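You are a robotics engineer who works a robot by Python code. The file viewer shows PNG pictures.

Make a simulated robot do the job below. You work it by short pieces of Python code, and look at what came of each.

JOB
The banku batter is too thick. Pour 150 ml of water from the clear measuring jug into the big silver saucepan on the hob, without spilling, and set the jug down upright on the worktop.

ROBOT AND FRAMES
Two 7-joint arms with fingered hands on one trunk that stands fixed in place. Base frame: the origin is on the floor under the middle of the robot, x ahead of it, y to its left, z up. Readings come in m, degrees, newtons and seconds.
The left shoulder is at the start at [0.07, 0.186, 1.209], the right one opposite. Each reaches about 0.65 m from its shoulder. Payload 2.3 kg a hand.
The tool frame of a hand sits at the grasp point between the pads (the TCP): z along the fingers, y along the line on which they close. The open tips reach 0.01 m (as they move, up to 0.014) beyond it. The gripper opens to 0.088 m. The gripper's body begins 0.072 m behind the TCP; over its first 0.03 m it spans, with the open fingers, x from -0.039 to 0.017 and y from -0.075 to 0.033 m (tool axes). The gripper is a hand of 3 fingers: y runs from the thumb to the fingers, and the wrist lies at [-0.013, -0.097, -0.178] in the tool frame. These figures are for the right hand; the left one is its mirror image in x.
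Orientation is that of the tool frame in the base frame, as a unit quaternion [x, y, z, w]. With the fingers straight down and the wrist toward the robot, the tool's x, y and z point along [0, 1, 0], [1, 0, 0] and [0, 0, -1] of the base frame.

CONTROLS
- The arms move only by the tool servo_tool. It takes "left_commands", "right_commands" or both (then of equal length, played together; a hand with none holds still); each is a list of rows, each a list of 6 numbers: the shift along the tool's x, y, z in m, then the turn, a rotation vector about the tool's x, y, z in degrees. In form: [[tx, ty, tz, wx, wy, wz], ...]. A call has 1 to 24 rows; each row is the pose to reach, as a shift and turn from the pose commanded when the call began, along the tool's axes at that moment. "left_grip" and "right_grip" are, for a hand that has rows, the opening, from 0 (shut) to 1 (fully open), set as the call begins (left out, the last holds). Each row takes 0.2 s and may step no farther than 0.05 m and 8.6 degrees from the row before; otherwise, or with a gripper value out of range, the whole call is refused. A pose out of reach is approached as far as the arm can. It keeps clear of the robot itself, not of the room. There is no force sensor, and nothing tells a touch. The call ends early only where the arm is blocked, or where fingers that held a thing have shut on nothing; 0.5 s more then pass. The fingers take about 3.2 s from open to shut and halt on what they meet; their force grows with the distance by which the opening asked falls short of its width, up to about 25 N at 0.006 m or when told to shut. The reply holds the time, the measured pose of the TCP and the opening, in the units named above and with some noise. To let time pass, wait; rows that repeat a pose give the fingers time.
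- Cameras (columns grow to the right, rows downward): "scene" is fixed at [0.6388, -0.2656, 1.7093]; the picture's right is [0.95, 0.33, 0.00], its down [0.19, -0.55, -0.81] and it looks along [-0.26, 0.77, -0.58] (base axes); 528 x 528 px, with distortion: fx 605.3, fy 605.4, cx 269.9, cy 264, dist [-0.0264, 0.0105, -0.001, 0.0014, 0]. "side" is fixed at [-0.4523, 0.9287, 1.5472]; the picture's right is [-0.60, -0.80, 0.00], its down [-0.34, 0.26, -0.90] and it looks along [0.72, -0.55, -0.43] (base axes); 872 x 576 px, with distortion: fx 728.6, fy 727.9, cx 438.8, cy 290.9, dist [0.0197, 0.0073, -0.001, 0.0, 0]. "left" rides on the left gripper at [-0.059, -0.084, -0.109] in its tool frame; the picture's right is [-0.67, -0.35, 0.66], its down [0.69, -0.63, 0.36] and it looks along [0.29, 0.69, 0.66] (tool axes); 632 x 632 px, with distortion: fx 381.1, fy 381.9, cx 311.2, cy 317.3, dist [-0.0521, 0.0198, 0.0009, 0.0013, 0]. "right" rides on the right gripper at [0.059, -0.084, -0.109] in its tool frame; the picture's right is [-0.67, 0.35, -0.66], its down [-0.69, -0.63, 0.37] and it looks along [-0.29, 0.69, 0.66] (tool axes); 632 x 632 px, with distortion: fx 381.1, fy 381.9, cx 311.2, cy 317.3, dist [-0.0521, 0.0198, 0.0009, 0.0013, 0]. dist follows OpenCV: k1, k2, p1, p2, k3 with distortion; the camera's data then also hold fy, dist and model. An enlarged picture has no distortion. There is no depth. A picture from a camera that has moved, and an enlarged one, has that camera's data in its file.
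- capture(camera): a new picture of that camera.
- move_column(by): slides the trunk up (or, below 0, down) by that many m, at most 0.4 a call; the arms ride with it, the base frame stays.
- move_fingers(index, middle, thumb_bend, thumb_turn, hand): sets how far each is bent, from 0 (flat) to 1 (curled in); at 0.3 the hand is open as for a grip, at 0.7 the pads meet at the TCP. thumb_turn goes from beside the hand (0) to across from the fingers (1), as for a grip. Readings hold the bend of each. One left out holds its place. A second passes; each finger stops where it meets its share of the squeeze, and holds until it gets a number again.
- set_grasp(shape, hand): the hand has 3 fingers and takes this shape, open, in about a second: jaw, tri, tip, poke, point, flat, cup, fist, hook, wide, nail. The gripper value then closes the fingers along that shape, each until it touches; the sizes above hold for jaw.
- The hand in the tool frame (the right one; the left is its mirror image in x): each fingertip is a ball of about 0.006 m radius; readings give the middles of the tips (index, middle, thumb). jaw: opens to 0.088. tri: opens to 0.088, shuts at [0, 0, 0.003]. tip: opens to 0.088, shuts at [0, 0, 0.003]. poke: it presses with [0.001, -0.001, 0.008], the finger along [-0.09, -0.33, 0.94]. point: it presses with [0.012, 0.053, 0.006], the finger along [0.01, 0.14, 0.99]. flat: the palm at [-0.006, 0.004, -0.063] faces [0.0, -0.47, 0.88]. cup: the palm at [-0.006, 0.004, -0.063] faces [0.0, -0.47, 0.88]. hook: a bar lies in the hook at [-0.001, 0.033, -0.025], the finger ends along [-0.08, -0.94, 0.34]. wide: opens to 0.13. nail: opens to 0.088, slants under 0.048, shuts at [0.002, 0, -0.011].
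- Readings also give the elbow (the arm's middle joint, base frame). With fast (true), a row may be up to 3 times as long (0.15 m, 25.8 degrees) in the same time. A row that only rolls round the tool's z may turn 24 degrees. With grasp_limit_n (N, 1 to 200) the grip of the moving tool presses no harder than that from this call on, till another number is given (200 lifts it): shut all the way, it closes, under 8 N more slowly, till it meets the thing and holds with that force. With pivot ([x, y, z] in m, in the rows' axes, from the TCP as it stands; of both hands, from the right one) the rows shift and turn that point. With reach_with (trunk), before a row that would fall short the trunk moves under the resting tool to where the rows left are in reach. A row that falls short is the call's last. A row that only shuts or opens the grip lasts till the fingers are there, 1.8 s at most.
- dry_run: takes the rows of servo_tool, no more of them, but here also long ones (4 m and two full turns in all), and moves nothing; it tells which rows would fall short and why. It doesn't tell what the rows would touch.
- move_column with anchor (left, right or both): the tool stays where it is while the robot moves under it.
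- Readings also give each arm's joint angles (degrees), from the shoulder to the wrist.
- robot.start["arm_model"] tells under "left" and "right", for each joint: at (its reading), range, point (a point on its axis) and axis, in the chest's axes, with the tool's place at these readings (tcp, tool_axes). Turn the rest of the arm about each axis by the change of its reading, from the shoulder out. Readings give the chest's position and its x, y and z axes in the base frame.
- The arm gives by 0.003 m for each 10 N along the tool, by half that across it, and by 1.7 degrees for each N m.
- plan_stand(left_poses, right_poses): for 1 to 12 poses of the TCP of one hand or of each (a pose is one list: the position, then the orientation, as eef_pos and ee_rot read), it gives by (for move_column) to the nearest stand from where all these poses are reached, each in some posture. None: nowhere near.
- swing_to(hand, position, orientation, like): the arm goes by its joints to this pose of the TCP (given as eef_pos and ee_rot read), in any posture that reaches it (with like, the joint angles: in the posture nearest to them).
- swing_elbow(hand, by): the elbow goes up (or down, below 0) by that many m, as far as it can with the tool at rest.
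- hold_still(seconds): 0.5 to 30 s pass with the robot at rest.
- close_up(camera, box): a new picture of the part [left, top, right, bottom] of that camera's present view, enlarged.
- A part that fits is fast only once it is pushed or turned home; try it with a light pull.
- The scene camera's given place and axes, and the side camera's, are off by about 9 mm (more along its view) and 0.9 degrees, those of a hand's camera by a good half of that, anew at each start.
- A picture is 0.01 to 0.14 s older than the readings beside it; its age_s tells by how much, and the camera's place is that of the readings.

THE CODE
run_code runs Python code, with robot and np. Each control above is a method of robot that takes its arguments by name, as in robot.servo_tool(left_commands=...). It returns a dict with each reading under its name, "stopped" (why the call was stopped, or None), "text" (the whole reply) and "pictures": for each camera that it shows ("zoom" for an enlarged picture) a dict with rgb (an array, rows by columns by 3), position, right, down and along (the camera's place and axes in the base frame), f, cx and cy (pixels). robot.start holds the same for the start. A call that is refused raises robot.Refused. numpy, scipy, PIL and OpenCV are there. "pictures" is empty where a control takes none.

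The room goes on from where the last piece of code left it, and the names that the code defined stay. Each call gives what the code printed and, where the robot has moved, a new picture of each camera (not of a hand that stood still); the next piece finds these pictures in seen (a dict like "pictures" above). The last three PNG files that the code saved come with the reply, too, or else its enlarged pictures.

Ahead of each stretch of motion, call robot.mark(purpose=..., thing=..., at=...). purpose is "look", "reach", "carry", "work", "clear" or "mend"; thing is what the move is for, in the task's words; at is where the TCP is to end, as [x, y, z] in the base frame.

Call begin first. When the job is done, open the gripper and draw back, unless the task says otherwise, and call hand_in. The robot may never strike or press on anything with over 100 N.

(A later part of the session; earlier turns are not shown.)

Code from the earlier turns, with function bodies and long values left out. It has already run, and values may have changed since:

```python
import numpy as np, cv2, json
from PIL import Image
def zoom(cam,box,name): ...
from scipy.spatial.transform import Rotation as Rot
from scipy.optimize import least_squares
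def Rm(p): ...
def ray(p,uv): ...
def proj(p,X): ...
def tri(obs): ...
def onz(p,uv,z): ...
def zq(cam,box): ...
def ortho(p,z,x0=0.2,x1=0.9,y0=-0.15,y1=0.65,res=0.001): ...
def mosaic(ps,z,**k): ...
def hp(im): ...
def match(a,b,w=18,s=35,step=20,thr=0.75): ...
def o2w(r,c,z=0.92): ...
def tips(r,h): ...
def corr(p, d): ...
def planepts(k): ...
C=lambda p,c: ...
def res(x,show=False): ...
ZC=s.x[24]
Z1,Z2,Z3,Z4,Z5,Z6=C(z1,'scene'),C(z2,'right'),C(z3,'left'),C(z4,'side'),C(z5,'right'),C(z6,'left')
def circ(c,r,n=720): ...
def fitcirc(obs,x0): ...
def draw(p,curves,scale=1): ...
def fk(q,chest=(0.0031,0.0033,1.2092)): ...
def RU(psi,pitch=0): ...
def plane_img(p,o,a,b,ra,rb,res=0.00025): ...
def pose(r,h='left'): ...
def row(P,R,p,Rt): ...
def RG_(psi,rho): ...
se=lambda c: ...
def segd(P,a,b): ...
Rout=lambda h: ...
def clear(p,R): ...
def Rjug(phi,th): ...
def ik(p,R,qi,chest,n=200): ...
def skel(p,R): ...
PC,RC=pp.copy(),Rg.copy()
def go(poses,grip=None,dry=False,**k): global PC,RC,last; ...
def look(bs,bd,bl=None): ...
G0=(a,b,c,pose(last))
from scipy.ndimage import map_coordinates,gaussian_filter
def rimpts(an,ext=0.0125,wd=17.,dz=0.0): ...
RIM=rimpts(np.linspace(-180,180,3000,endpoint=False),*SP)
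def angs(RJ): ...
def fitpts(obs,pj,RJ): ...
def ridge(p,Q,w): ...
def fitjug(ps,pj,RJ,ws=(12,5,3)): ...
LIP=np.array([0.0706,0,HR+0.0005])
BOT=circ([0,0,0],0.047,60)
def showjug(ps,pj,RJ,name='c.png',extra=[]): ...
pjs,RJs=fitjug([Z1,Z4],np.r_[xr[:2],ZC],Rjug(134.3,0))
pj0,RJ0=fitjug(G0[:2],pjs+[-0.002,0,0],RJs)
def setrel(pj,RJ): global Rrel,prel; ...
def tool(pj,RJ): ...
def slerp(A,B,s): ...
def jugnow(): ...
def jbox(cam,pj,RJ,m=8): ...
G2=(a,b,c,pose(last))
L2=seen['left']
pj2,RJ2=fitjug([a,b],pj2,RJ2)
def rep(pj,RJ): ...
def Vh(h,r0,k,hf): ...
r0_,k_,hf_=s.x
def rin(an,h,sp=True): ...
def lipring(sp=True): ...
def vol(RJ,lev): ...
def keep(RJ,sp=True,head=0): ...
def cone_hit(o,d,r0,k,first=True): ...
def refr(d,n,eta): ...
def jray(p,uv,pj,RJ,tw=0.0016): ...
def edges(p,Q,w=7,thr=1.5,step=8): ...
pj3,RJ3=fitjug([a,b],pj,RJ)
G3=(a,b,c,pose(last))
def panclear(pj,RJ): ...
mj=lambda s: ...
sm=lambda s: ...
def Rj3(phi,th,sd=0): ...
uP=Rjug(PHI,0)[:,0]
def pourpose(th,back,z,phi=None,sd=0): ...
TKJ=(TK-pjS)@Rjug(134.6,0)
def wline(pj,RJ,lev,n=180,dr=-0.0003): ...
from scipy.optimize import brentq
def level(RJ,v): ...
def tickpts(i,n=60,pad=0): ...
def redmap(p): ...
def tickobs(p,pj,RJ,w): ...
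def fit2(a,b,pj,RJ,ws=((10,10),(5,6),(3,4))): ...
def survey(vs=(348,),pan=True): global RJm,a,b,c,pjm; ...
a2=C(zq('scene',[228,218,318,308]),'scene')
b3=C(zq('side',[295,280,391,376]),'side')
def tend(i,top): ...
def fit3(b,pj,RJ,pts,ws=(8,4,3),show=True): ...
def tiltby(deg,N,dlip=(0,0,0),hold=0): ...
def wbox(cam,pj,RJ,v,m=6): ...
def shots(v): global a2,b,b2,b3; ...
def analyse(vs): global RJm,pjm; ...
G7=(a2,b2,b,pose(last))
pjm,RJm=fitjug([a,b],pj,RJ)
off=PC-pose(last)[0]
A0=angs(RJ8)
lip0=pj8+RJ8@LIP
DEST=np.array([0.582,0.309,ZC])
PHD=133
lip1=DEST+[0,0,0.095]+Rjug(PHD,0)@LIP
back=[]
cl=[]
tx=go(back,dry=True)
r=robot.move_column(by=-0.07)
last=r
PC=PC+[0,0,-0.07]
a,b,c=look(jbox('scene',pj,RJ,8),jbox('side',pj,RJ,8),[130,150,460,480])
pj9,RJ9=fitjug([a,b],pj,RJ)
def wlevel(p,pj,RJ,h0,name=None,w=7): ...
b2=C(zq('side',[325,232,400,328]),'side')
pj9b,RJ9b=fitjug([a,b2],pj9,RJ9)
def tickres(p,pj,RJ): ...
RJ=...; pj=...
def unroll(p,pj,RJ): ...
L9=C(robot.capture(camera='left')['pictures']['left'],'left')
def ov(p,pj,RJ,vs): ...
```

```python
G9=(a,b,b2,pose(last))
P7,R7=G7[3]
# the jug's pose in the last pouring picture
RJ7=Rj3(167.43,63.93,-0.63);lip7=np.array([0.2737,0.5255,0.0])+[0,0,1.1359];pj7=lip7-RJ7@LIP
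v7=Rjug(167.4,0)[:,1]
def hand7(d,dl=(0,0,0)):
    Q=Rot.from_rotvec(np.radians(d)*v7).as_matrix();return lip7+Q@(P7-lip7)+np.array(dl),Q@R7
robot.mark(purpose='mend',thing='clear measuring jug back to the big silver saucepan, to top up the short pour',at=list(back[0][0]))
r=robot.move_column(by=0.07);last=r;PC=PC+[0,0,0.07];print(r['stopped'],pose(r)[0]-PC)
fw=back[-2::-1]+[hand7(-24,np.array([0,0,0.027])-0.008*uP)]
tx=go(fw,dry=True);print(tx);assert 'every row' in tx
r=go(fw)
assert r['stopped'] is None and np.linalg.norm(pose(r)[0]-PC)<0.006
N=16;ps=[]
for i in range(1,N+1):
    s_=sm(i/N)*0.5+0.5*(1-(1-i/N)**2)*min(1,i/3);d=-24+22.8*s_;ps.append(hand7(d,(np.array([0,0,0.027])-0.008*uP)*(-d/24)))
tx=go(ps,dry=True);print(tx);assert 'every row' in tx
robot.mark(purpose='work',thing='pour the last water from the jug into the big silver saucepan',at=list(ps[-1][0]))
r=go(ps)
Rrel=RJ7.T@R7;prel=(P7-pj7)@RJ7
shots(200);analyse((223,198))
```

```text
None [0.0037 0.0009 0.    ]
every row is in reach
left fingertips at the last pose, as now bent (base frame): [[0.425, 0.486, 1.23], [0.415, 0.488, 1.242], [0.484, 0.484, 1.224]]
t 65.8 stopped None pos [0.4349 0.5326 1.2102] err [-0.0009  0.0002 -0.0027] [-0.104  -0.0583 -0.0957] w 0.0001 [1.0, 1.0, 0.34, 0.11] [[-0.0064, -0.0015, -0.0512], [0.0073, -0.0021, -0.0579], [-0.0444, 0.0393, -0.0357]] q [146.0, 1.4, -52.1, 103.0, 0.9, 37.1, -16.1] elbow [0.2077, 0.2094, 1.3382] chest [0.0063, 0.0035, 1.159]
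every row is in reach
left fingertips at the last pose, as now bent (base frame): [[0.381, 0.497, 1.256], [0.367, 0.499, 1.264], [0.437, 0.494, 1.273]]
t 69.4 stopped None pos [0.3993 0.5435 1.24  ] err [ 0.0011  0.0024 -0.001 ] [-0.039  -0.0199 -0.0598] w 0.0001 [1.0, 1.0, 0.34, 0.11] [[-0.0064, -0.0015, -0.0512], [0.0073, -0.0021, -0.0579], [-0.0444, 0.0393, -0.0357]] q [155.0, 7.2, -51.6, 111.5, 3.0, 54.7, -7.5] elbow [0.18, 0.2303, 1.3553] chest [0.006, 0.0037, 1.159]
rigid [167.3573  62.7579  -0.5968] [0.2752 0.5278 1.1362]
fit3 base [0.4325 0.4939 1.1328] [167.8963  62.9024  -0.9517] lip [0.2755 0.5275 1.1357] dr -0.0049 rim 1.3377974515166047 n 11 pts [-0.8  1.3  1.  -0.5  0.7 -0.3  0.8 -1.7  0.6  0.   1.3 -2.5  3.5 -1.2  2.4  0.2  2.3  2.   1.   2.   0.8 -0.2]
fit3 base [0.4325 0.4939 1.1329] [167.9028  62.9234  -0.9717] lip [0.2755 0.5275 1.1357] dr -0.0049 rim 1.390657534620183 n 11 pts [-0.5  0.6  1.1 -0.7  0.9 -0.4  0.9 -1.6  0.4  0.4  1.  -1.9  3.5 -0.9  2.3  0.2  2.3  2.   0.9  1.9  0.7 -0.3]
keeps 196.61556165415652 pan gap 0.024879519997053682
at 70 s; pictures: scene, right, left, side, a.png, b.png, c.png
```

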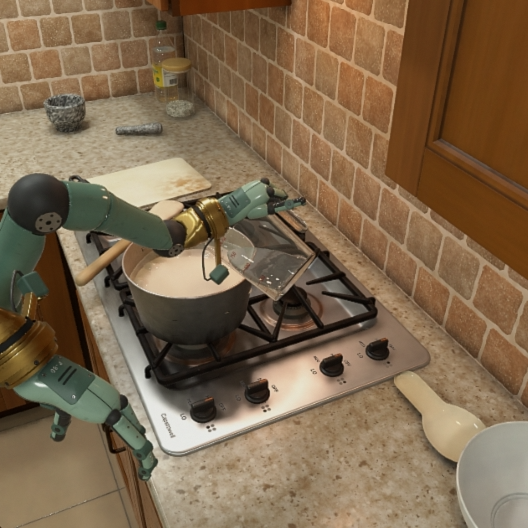

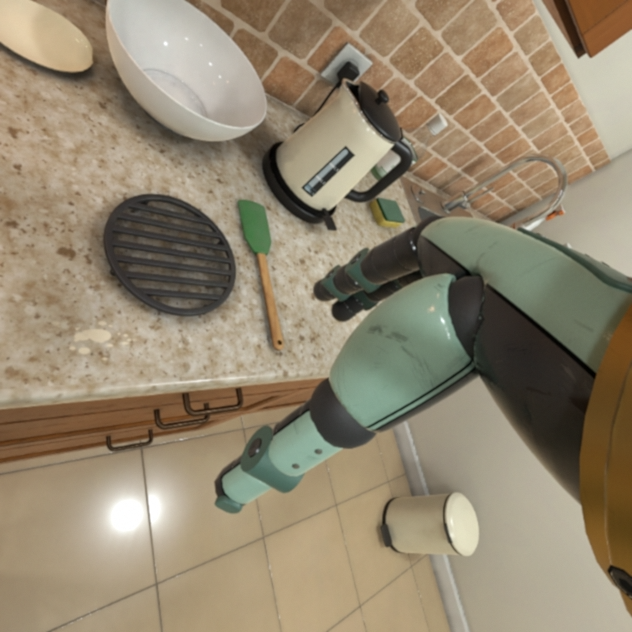

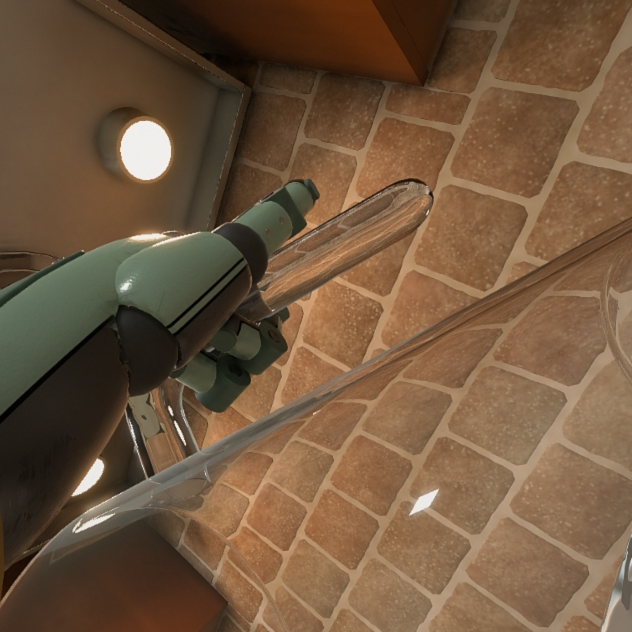

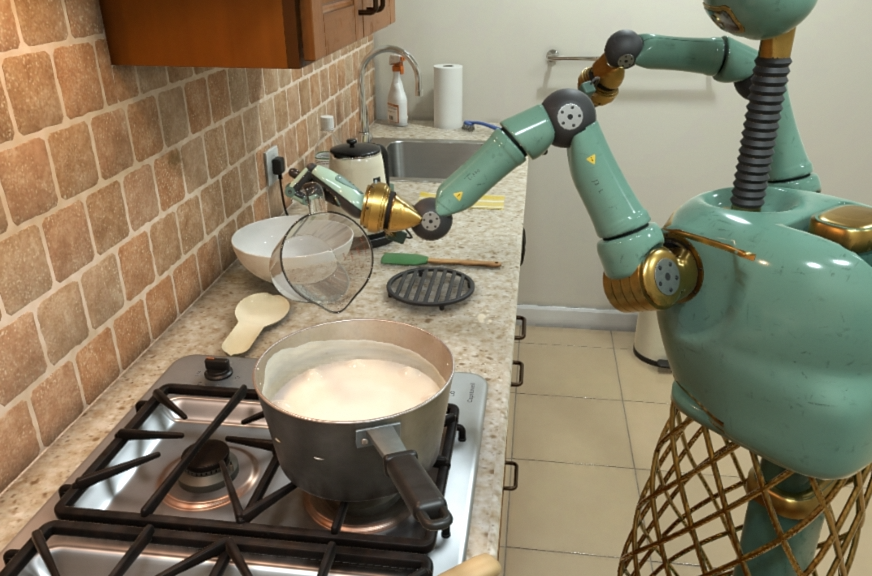

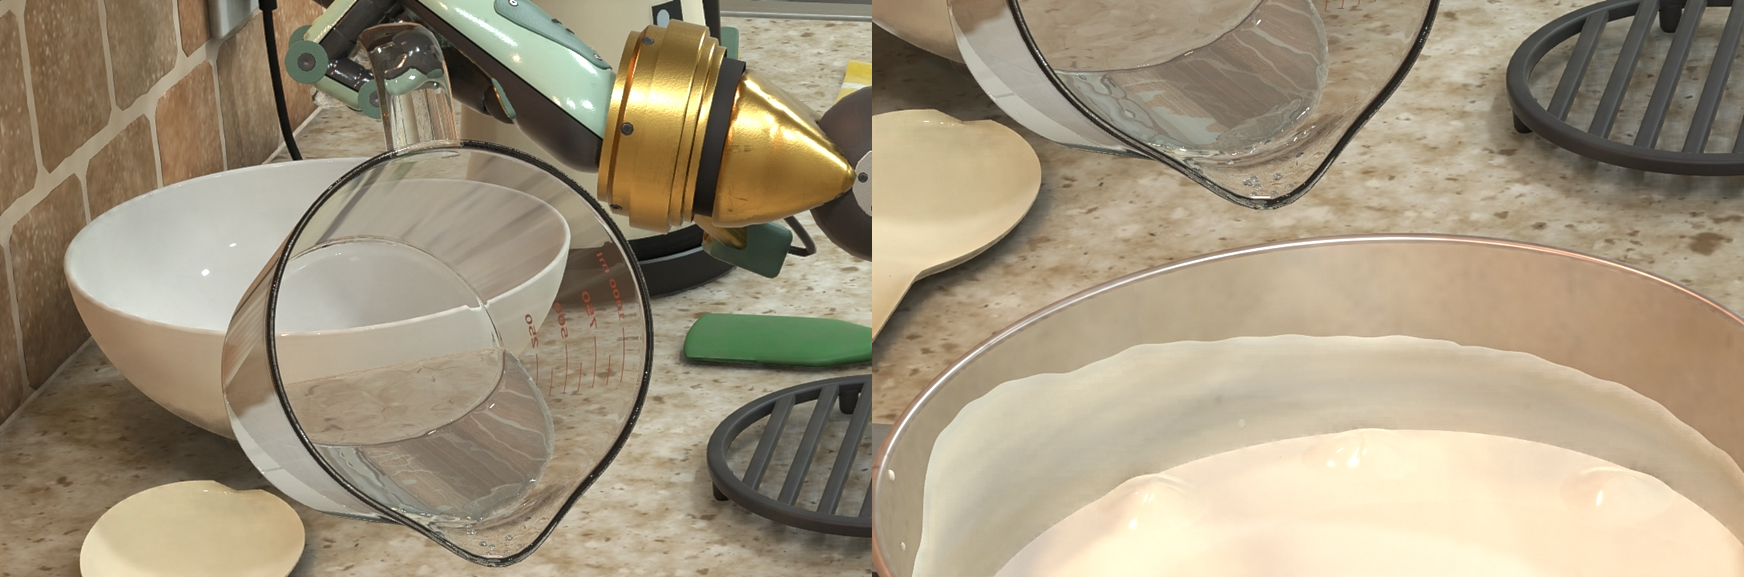

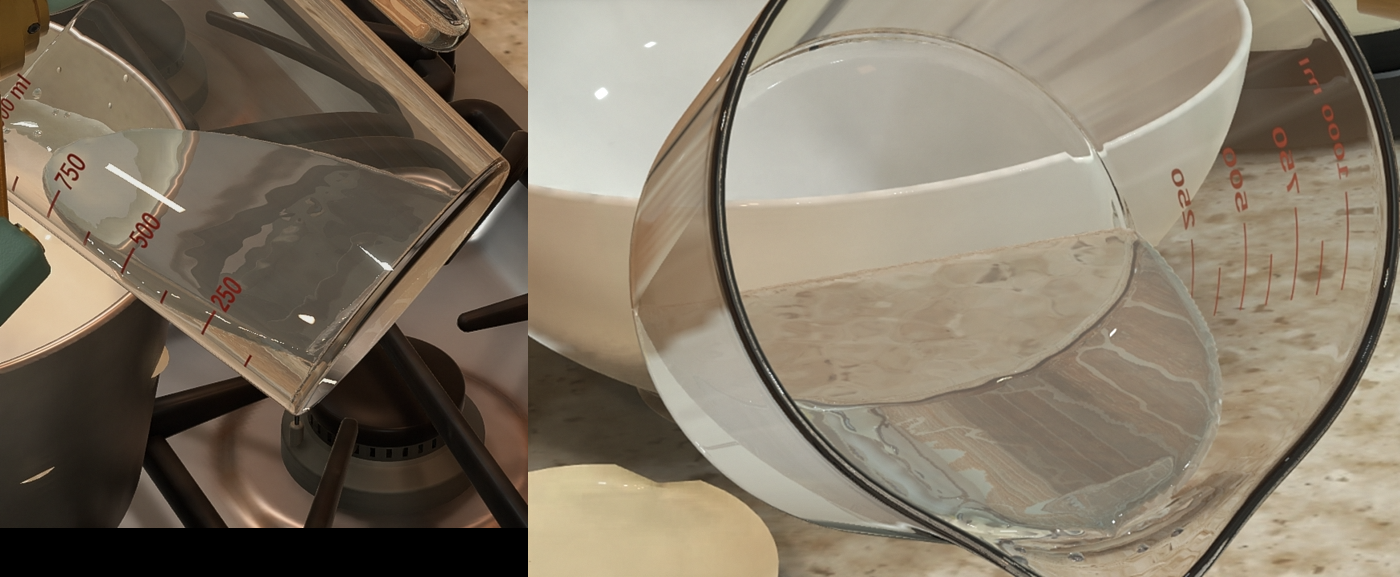

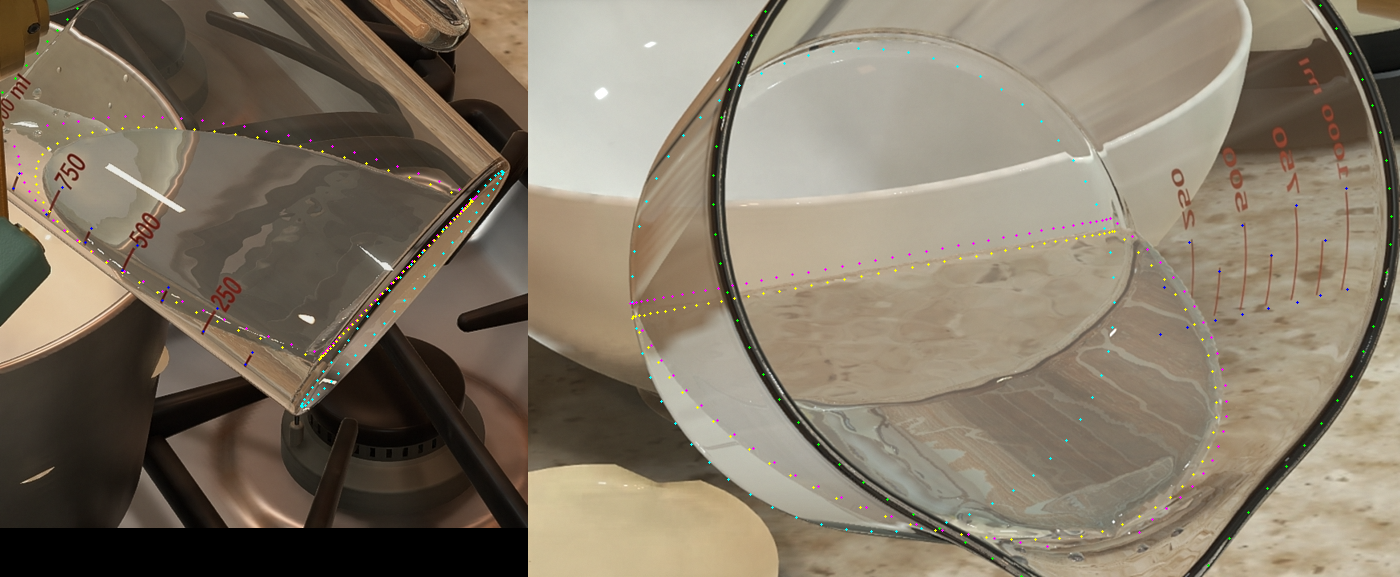

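```python
G10=(a2,b2,b,pose(last),pjm,RJm)
setrel(pjm,RJm)
ps=tiltby(1.8,5,(0,0,-0.001))
robot.mark(purpose='work',thing='pour the last water from the jug into the big silver saucepan',at=list(ps[-1][0]))
r=go(ps)
last=robot.hold_still(seconds=1.0);print(last['t'])
shots(200);analyse((223,198))
```

```text
t 70.9 stopped None pos [0.3933 0.5429 1.2421] err [-0.0016  0.0011 -0.0015] [-0.0779  0.4812  0.058 ] w 0.0001 [1.0, 1.0, 0.34, 0.11] [[-0.0064, -0.0015, -0.0512], [0.0073, -0.0021, -0.0579], [-0.0444, 0.0393, -0.0357]] q [155.9, 7.3, -51.8, 112.5, 2.9, 55.6, -6.9] elbow [0.1755, 0.2358, 1.3584] chest [0.006, 0.0037, 1.159]
72.0
rigid [167.9864  64.3548  -0.9004] [0.2721 0.5261 1.1353]
fit3 base [0.4295 0.4937 1.1331] [169.302   62.7602   0.9644] lip [0.2718 0.5236 1.1363] dr -0.0014 rim 1.2883147826462615 n 11 pts [ 0.8 -1.   1.6 -2.1  1.8 -1.4  0.6 -1.   0.4  1.6  0.  -0.1  2.2 23.3  1.2  7.9  1.3 10.5  1.4 -0.5  0.3 -1.6]
fit3 base [0.4296 0.494  1.1334] [169.0733  62.8915   0.3526] lip [0.2719 0.5244 1.1363] dr -0.0018 rim 1.346933489553004 n 11 pts [-0.5  0.9  1.4 -1.6  1.2 -0.6  0.5 -1.2  0.1  1.5  0.2 -0.9  2.9  0.6  2.3  0.1  1.5  1.9  1.   0.2 -0.2 -1.4]
keeps 197.17710863228822 pan gap 0.02427203294981291
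at 72 s; pictures: scene, left, side, a.png, b.png, c.png
```

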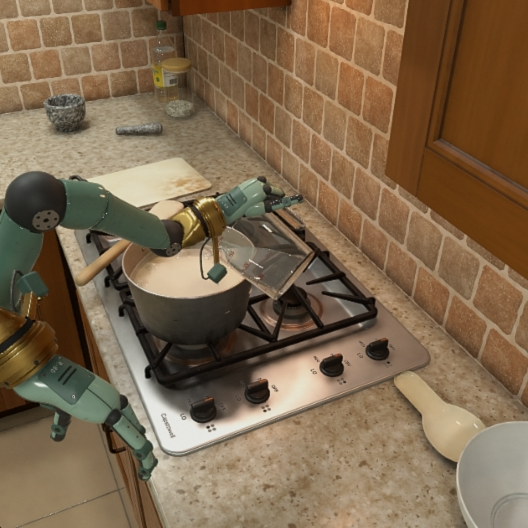

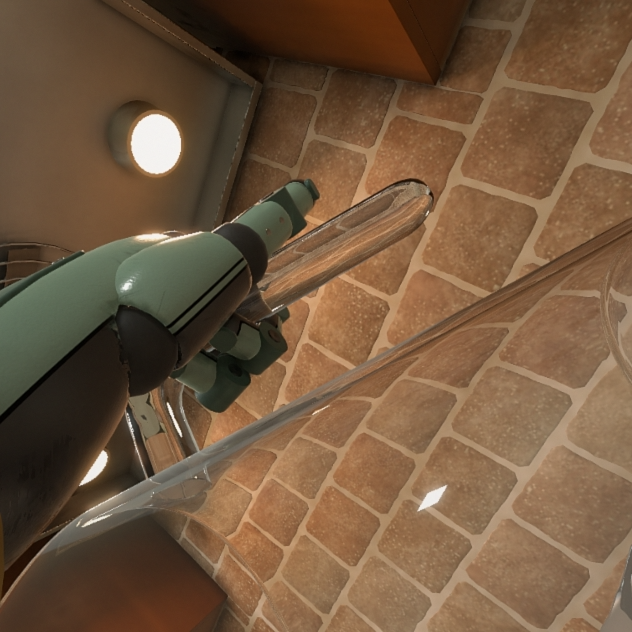

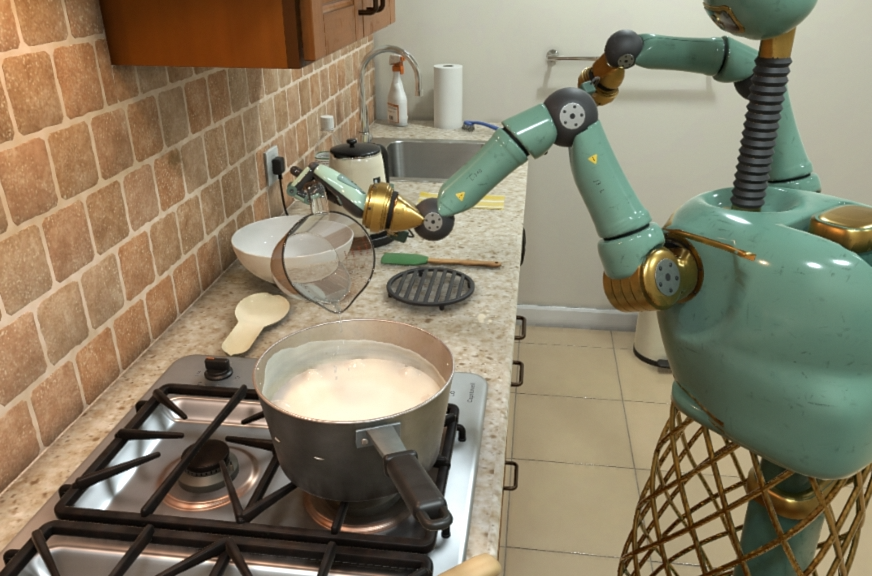

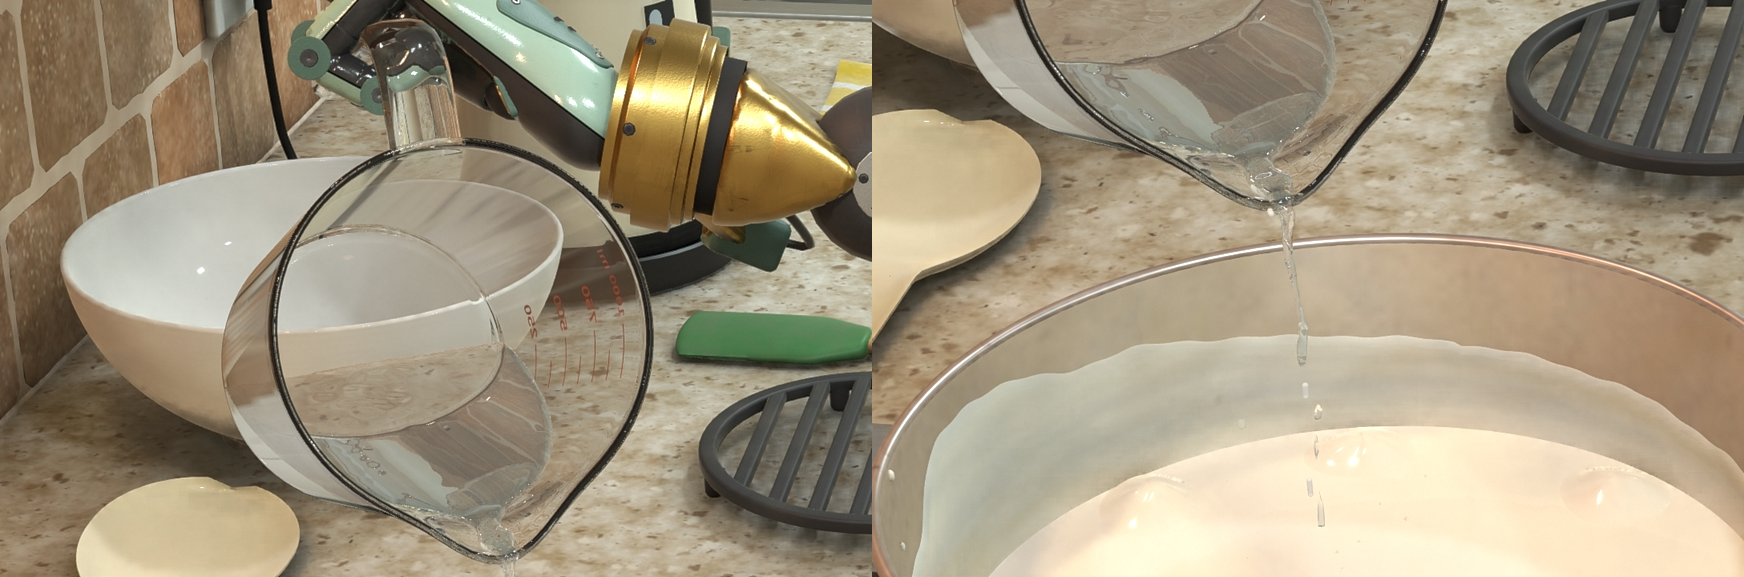

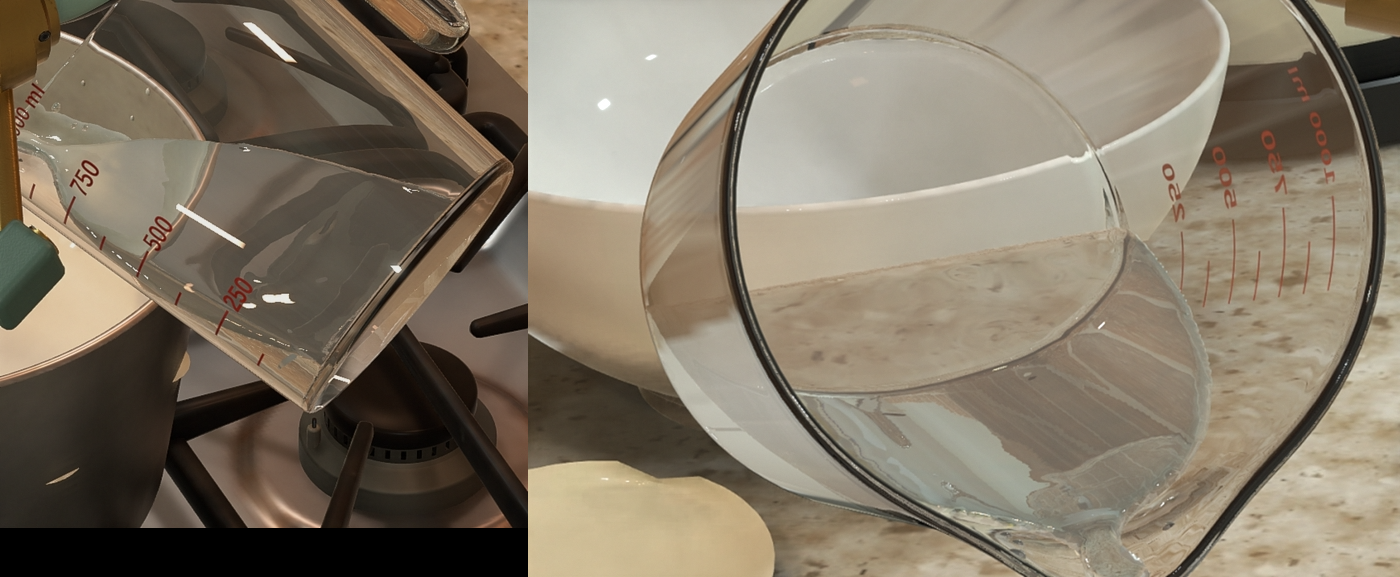

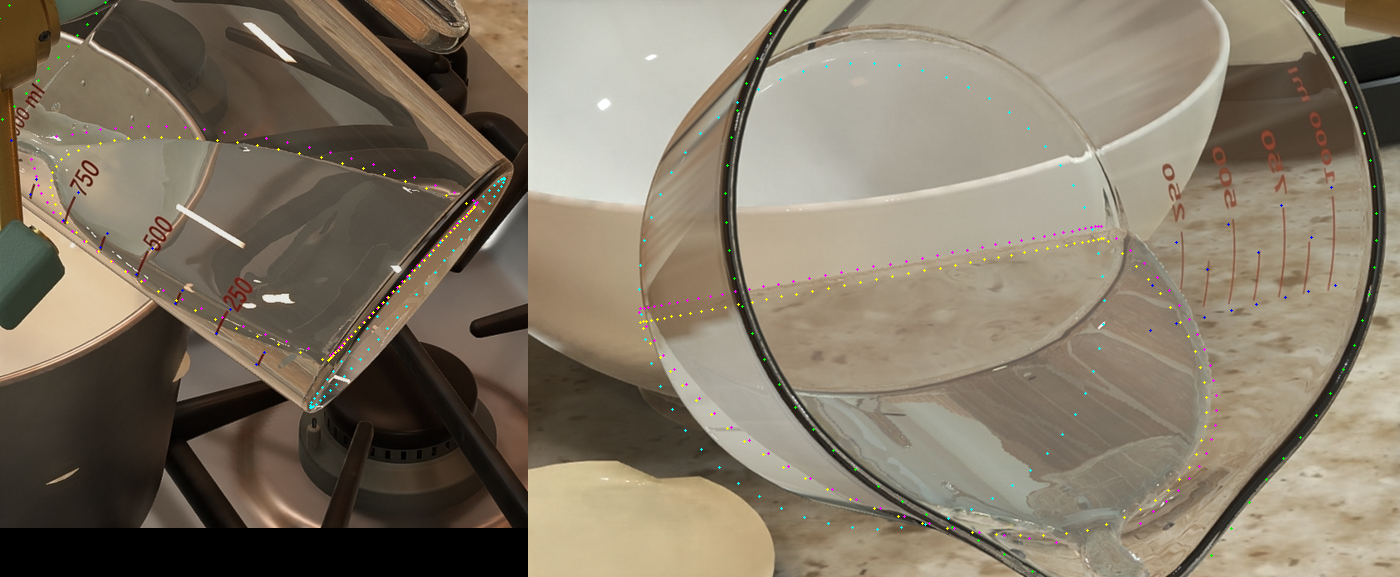

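```python
G11=(a2,b2,b,b3,pose(last))
ps=tiltby(0.7,3)
r=go(ps)
s1=zq('side',[285,270,405,390])
last=robot.hold_still(seconds=1.0);print(last['t'])
shots(200)
G12=(a2,b2,b,b3,pose(last))
Image.fromarray(np.hstack([G11[3]['rgb'][:,60:620],s1['rgb'][:,60:620],b3['rgb'][:,60:620]])).save('a.png')
pjm,RJm=jugnow()
showjug([a2,b2],pjm,RJm,name='c.png',extra=[(wline(pjm,RJm,level(RJm,v),90),col) for v,col in zip((200,175),[(255,0,255),(255,255,0)])]+[(TKJ@RJm.T+pjm,(0,0,255))])
```

```text
t 75.4 stopped None pos [0.3935 0.5443 1.2447] err [-0.0001  0.0022 -0.0004] [-0.0511  0.5012  0.0041] w 0.0001 [1.0, 1.0, 0.34, 0.11] [[-0.0064, -0.0015, -0.0512], [0.0073, -0.0021, -0.0579], [-0.0444, 0.0393, -0.0357]] q [156.3, 7.5, -51.9, 112.4, 2.8, 55.7, -6.6] elbow [0.1716, 0.2336, 1.3579] chest [0.0058, 0.0036, 1.159]
76.5
rigid [168.0023  64.9165  -0.849 ] [0.2733 0.5271 1.1364]
at 77 s; pictures: scene, side, a.png, c.png
```

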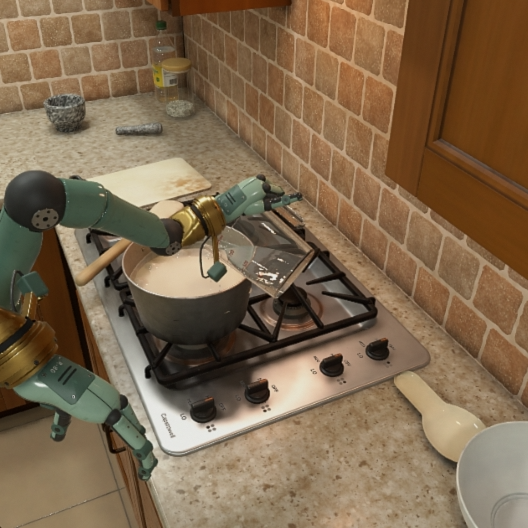

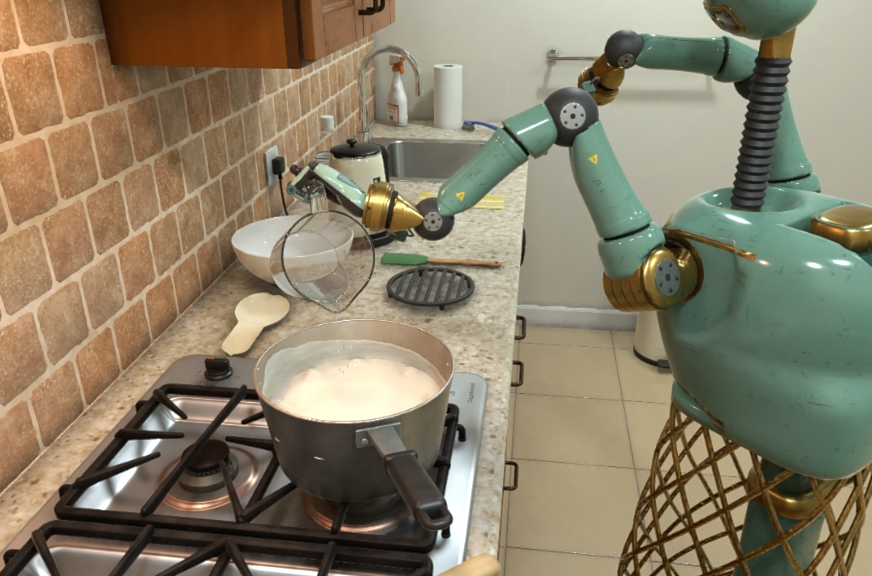

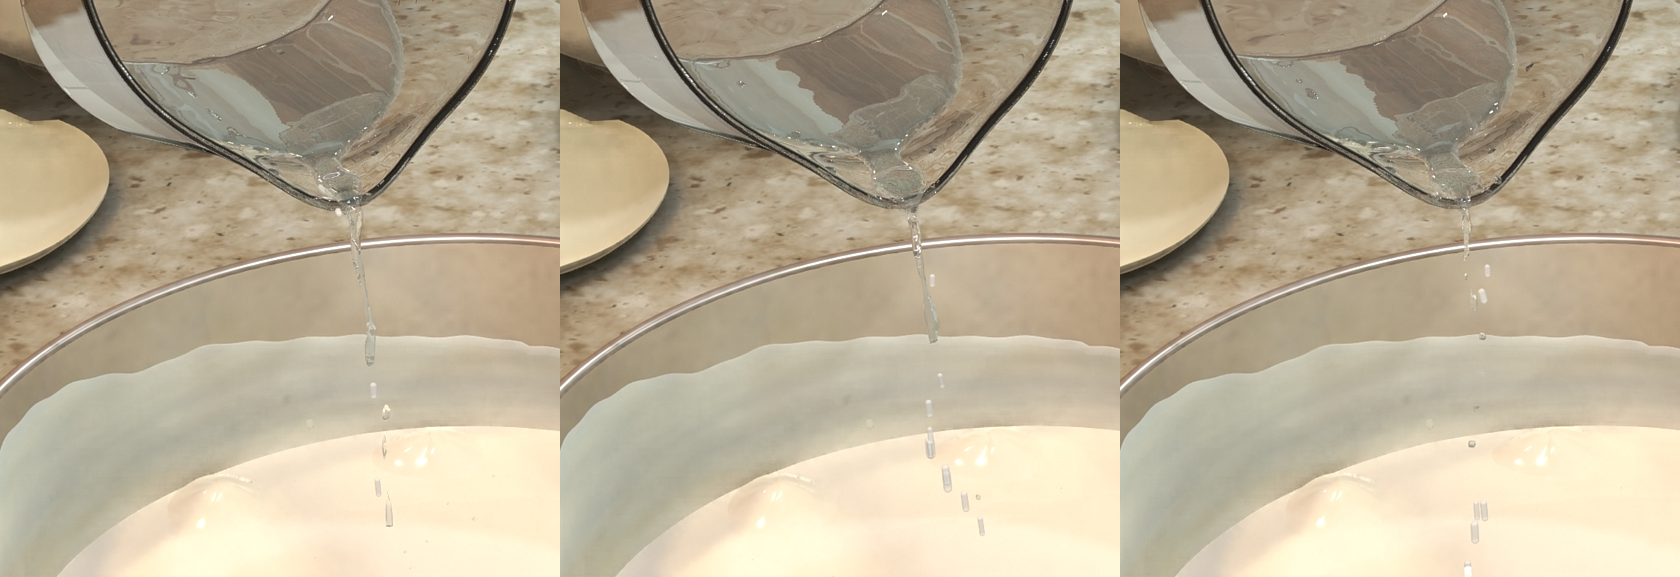

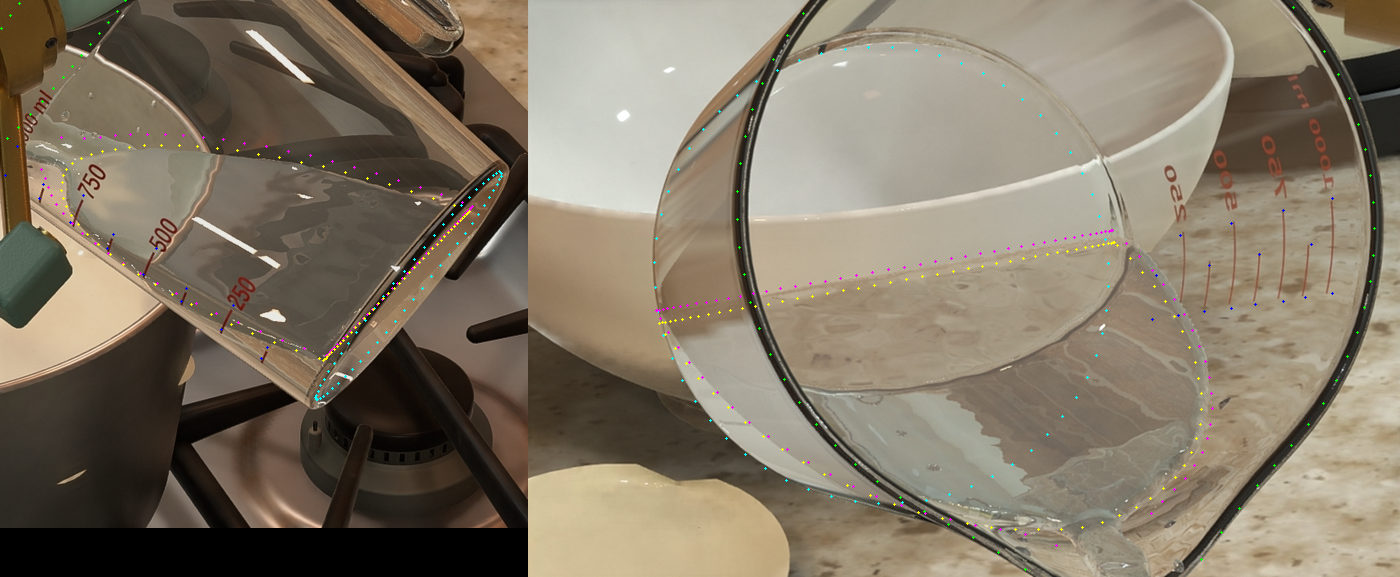

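```python
pe,Re=hand7(-24,np.array([0,0,0.028])-0.008*uP)
ps=[]
for i in range(1,13):
    s_=0.5*sm(i/12)+0.5*i/12;d=1.3-25.3*s_;p_,R_=hand7(d,(np.array([0,0,0.028])-0.008*uP)*s_);ps.append((p_,R_))
robot.mark(purpose='work',thing='stop the pour: tilt the clear measuring jug back',at=list(ps[-1][0]))
r=go(ps)
assert r['stopped'] is None
robot.mark(purpose='carry',thing='clear measuring jug back to the worktop',at=list(back[-1][0]-[0,0,0.092]))
r=go(back)
assert r['stopped'] is None and np.linalg.norm(pose(r)[0]-PC)<0.007
r=robot.move_column(by=-0.07);last=r;PC=PC+[0,0,-0.07];print(r['stopped'],pose(r)[0]-PC,r['left_joint angles'])
P9,R9=G9[3];Rrel=RJ9.T@R9;prel=(P9-pj9)@RJ9
pj,RJ=jugnow();print(pj,angs(RJ))
a,b,c=look(jbox('scene',pj,RJ,8),jbox('side',pj,RJ,8))
pjA,RJA=fitjug([a,b],pj,RJ);rep(pjA,RJA)
wlevel(b,pjA,RJA,0.0295,'b.png');wlevel(a,pjA,RJA,0.0295);print(tickres(b,pjA,RJA))
Image.fromarray(np.hstack([unroll(Z4,pjs,RJs),unroll(b,pjA,RJA)])).save('c.png')
```

```text
t 79.8 stopped None pos [0.4361 0.5338 1.213 ] err [ 0.0003  0.0014 -0.0009] [0.0762 0.3405 0.1013] w 0.0001 [1.0, 1.0, 0.34, 0.11] [[-0.0064, -0.0015, -0.0512], [0.0073, -0.0021, -0.0579], [-0.0444, 0.0393, -0.0357]] q [145.9, 1.2, -52.3, 102.6, 0.8, 36.5, -16.1] elbow [0.2098, 0.2081, 1.3398] chest [0.0065, 0.0034, 1.159]
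t 85.1 stopped None pos [0.6676 0.2869 1.0978] err [ 0.0019  0.0006 -0.0011] [-0.2937  0.1847 -0.039 ] w 0.0001 [1.0, 1.0, 0.34, 0.11] [[-0.0064, -0.0015, -0.0512], [0.0086, -0.0035, -0.0571], [-0.0444, 0.0393, -0.0357]] q [108.0, -11.9, -40.0, 41.2, -4.8, -7.1, -29.7] elbow [0.29, 0.1545, 1.2145] chest [0.0072, 0.0013, 1.1591]
None [ 0.003  -0.0002 -0.0012] [107.6, -12.4, -41.8, 41.3, 2.0, -6.9, -34.7]
[0.5858 0.309  0.938 ] [133.1995   0.8445  -0.522 ]
jug base [0.5846 0.3108 0.9388] heading,tilt,side [132.8522   0.7255  -0.9637] lip [0.5336 0.3622 1.0821] res 0.56 [198, 162]
lowest 0.0201930854436162 flange gap 0.00012466628441060168 cam 0.051323255455417355 [-0.0264  0.1028  0.0777] 
handle in tool [array([-0.0342,  0.0052, -0.0397]), array([-0.0064,  0.0035, -0.0509]), array([ 0.0075,  0.0027, -0.0564])] u,w in tool [ 0.0574 -0.9578  0.2816] [ 0.9269 -0.0537 -0.3716]
[ 0.0288  0.0494 -0.0008] 175 0.293816900384887 ml 194.05087473945815
[0.0283 0.0495 0.0007] 141 0.47533953499995923 ml 190.48368622466106
[0.31, 0.37, 0.19, 0.49, 0.41, 0.36, 0.41, 0.36]
at 86 s; pictures: scene, right, left, side, a.png, b.png, c.png
```

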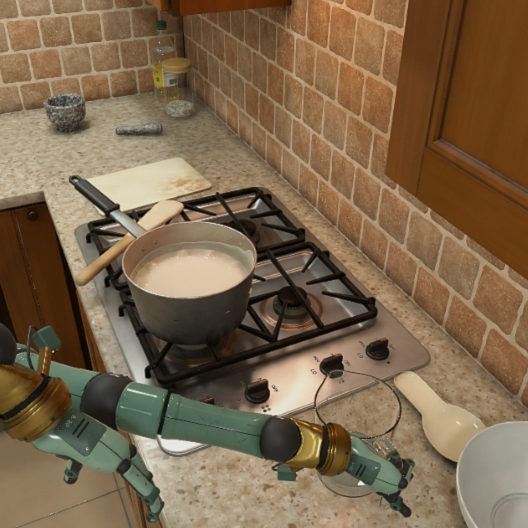

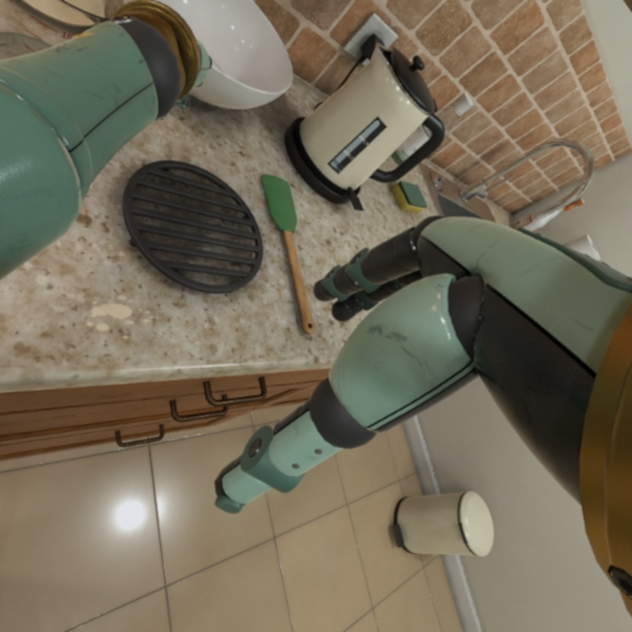

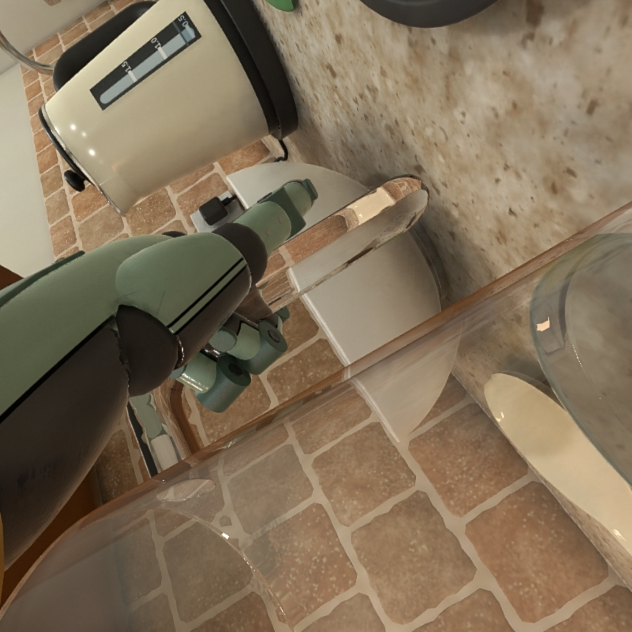

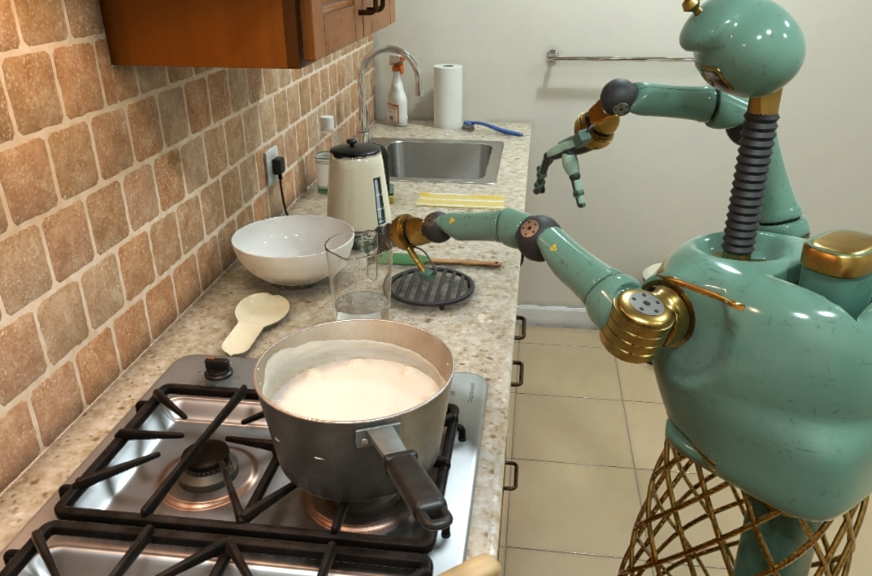

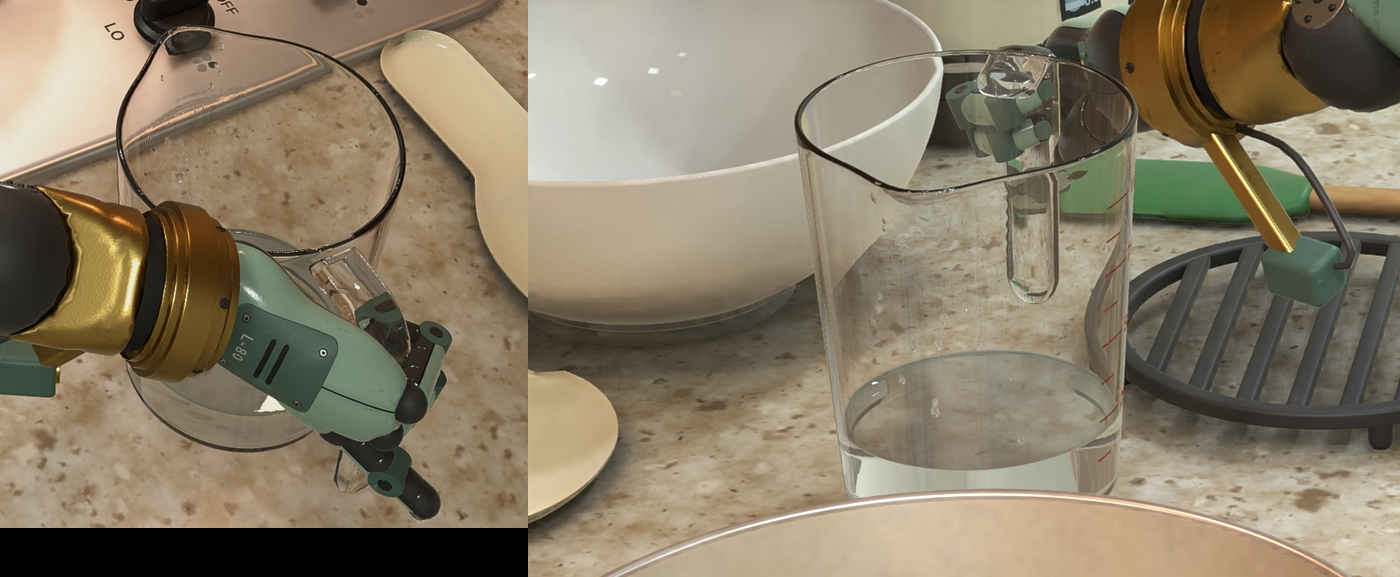

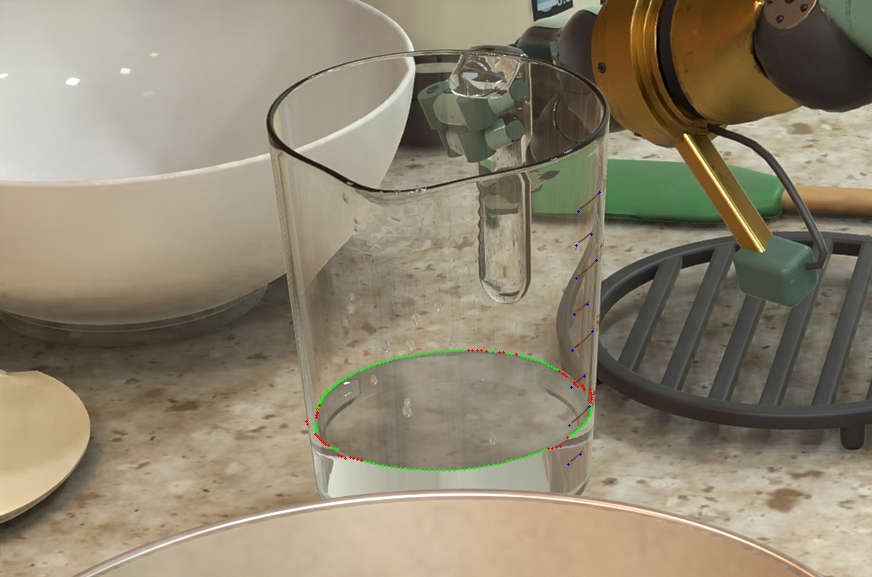

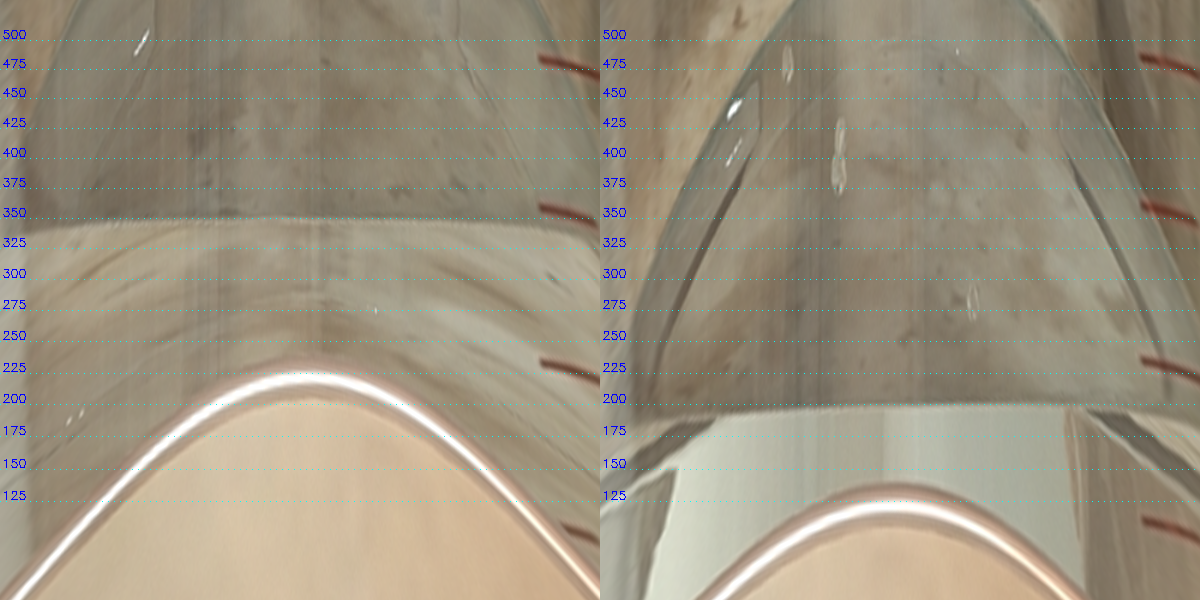

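```python
setrel(pjA,RJA);P,R=pose(last);off=PC-P;offR=RC@R.T
pjD=np.r_[pjA[:2]+[-0.002,0],ZC-0.0008];RJD=Rjug(133,0)
pt,Rt=tool(pjD,RJD);pt=pt+off*[1,1,0.3];Rt=offR@Rt
ps=[(PC+(pt-PC)*s,slerp(RC,Rt,min(1,s*1.3))) for s in (0.1,0.28,0.48,0.66,0.8,0.9,0.96,1.0)]
tx=go(ps,dry=True);print(tx);assert 'every row' in tx
robot.mark(purpose='carry',thing='clear measuring jug onto the worktop',at=list(pt))
r=go(ps)
pj,RJ=jugnow();print(pj,angs(RJ))
a,b,c=look(jbox('scene',pj,RJ,8),jbox('side',pj,RJ,8),[130,150,460,480])
pjB,RJB=fitjug([a,b],pj,RJ);rep(pjB,RJB)
```

```text
every row is in reach
left fingertips at the last pose, as now bent (base frame): [[0.639, 0.245, 1.017], [0.638, 0.245, 1.032], [0.674, 0.224, 0.973]]
t 88.4 stopped None pos [0.6675 0.2874 1.0049] err [0.0019 0.0007 0.0006] [-0.0803 -0.0125 -0.2037] w 0.0001 [1.0, 1.0, 0.34, 0.11] [[-0.0064, -0.0015, -0.0512], [0.0076, -0.0021, -0.057], [-0.0438, 0.0401, -0.0363]] q [103.7, -12.5, -44.3, 39.9, 2.2, -6.6, -32.6] elbow [0.2946, 0.1529, 1.1261] chest [0.0075, 0.0024, 1.0893]
[0.5816 0.3122 0.9177] [132.9245  -0.1356  -0.2214]
jug base [0.5823 0.3122 0.9175] heading,tilt,side [132.8084  -0.4278  -0.396 ] lip [0.5343 0.3625 1.0623] res 0.49 [209, 151]
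lowest -0.0005053162386429166 flange gap -0.0006064612732618394 cam 0.05133219525923209 [-0.0257  0.103   0.0782] 
handle in tool [array([-0.0348,  0.006 , -0.0396]), array([-0.007 ,  0.0045, -0.0509]), array([ 0.0069,  0.0038, -0.0565])] u,w in tool [ 0.0628 -0.9575  0.2815] [ 0.9254 -0.0497 -0.3757]
at 88 s; pictures: scene, left, side, a.png, b.png
```

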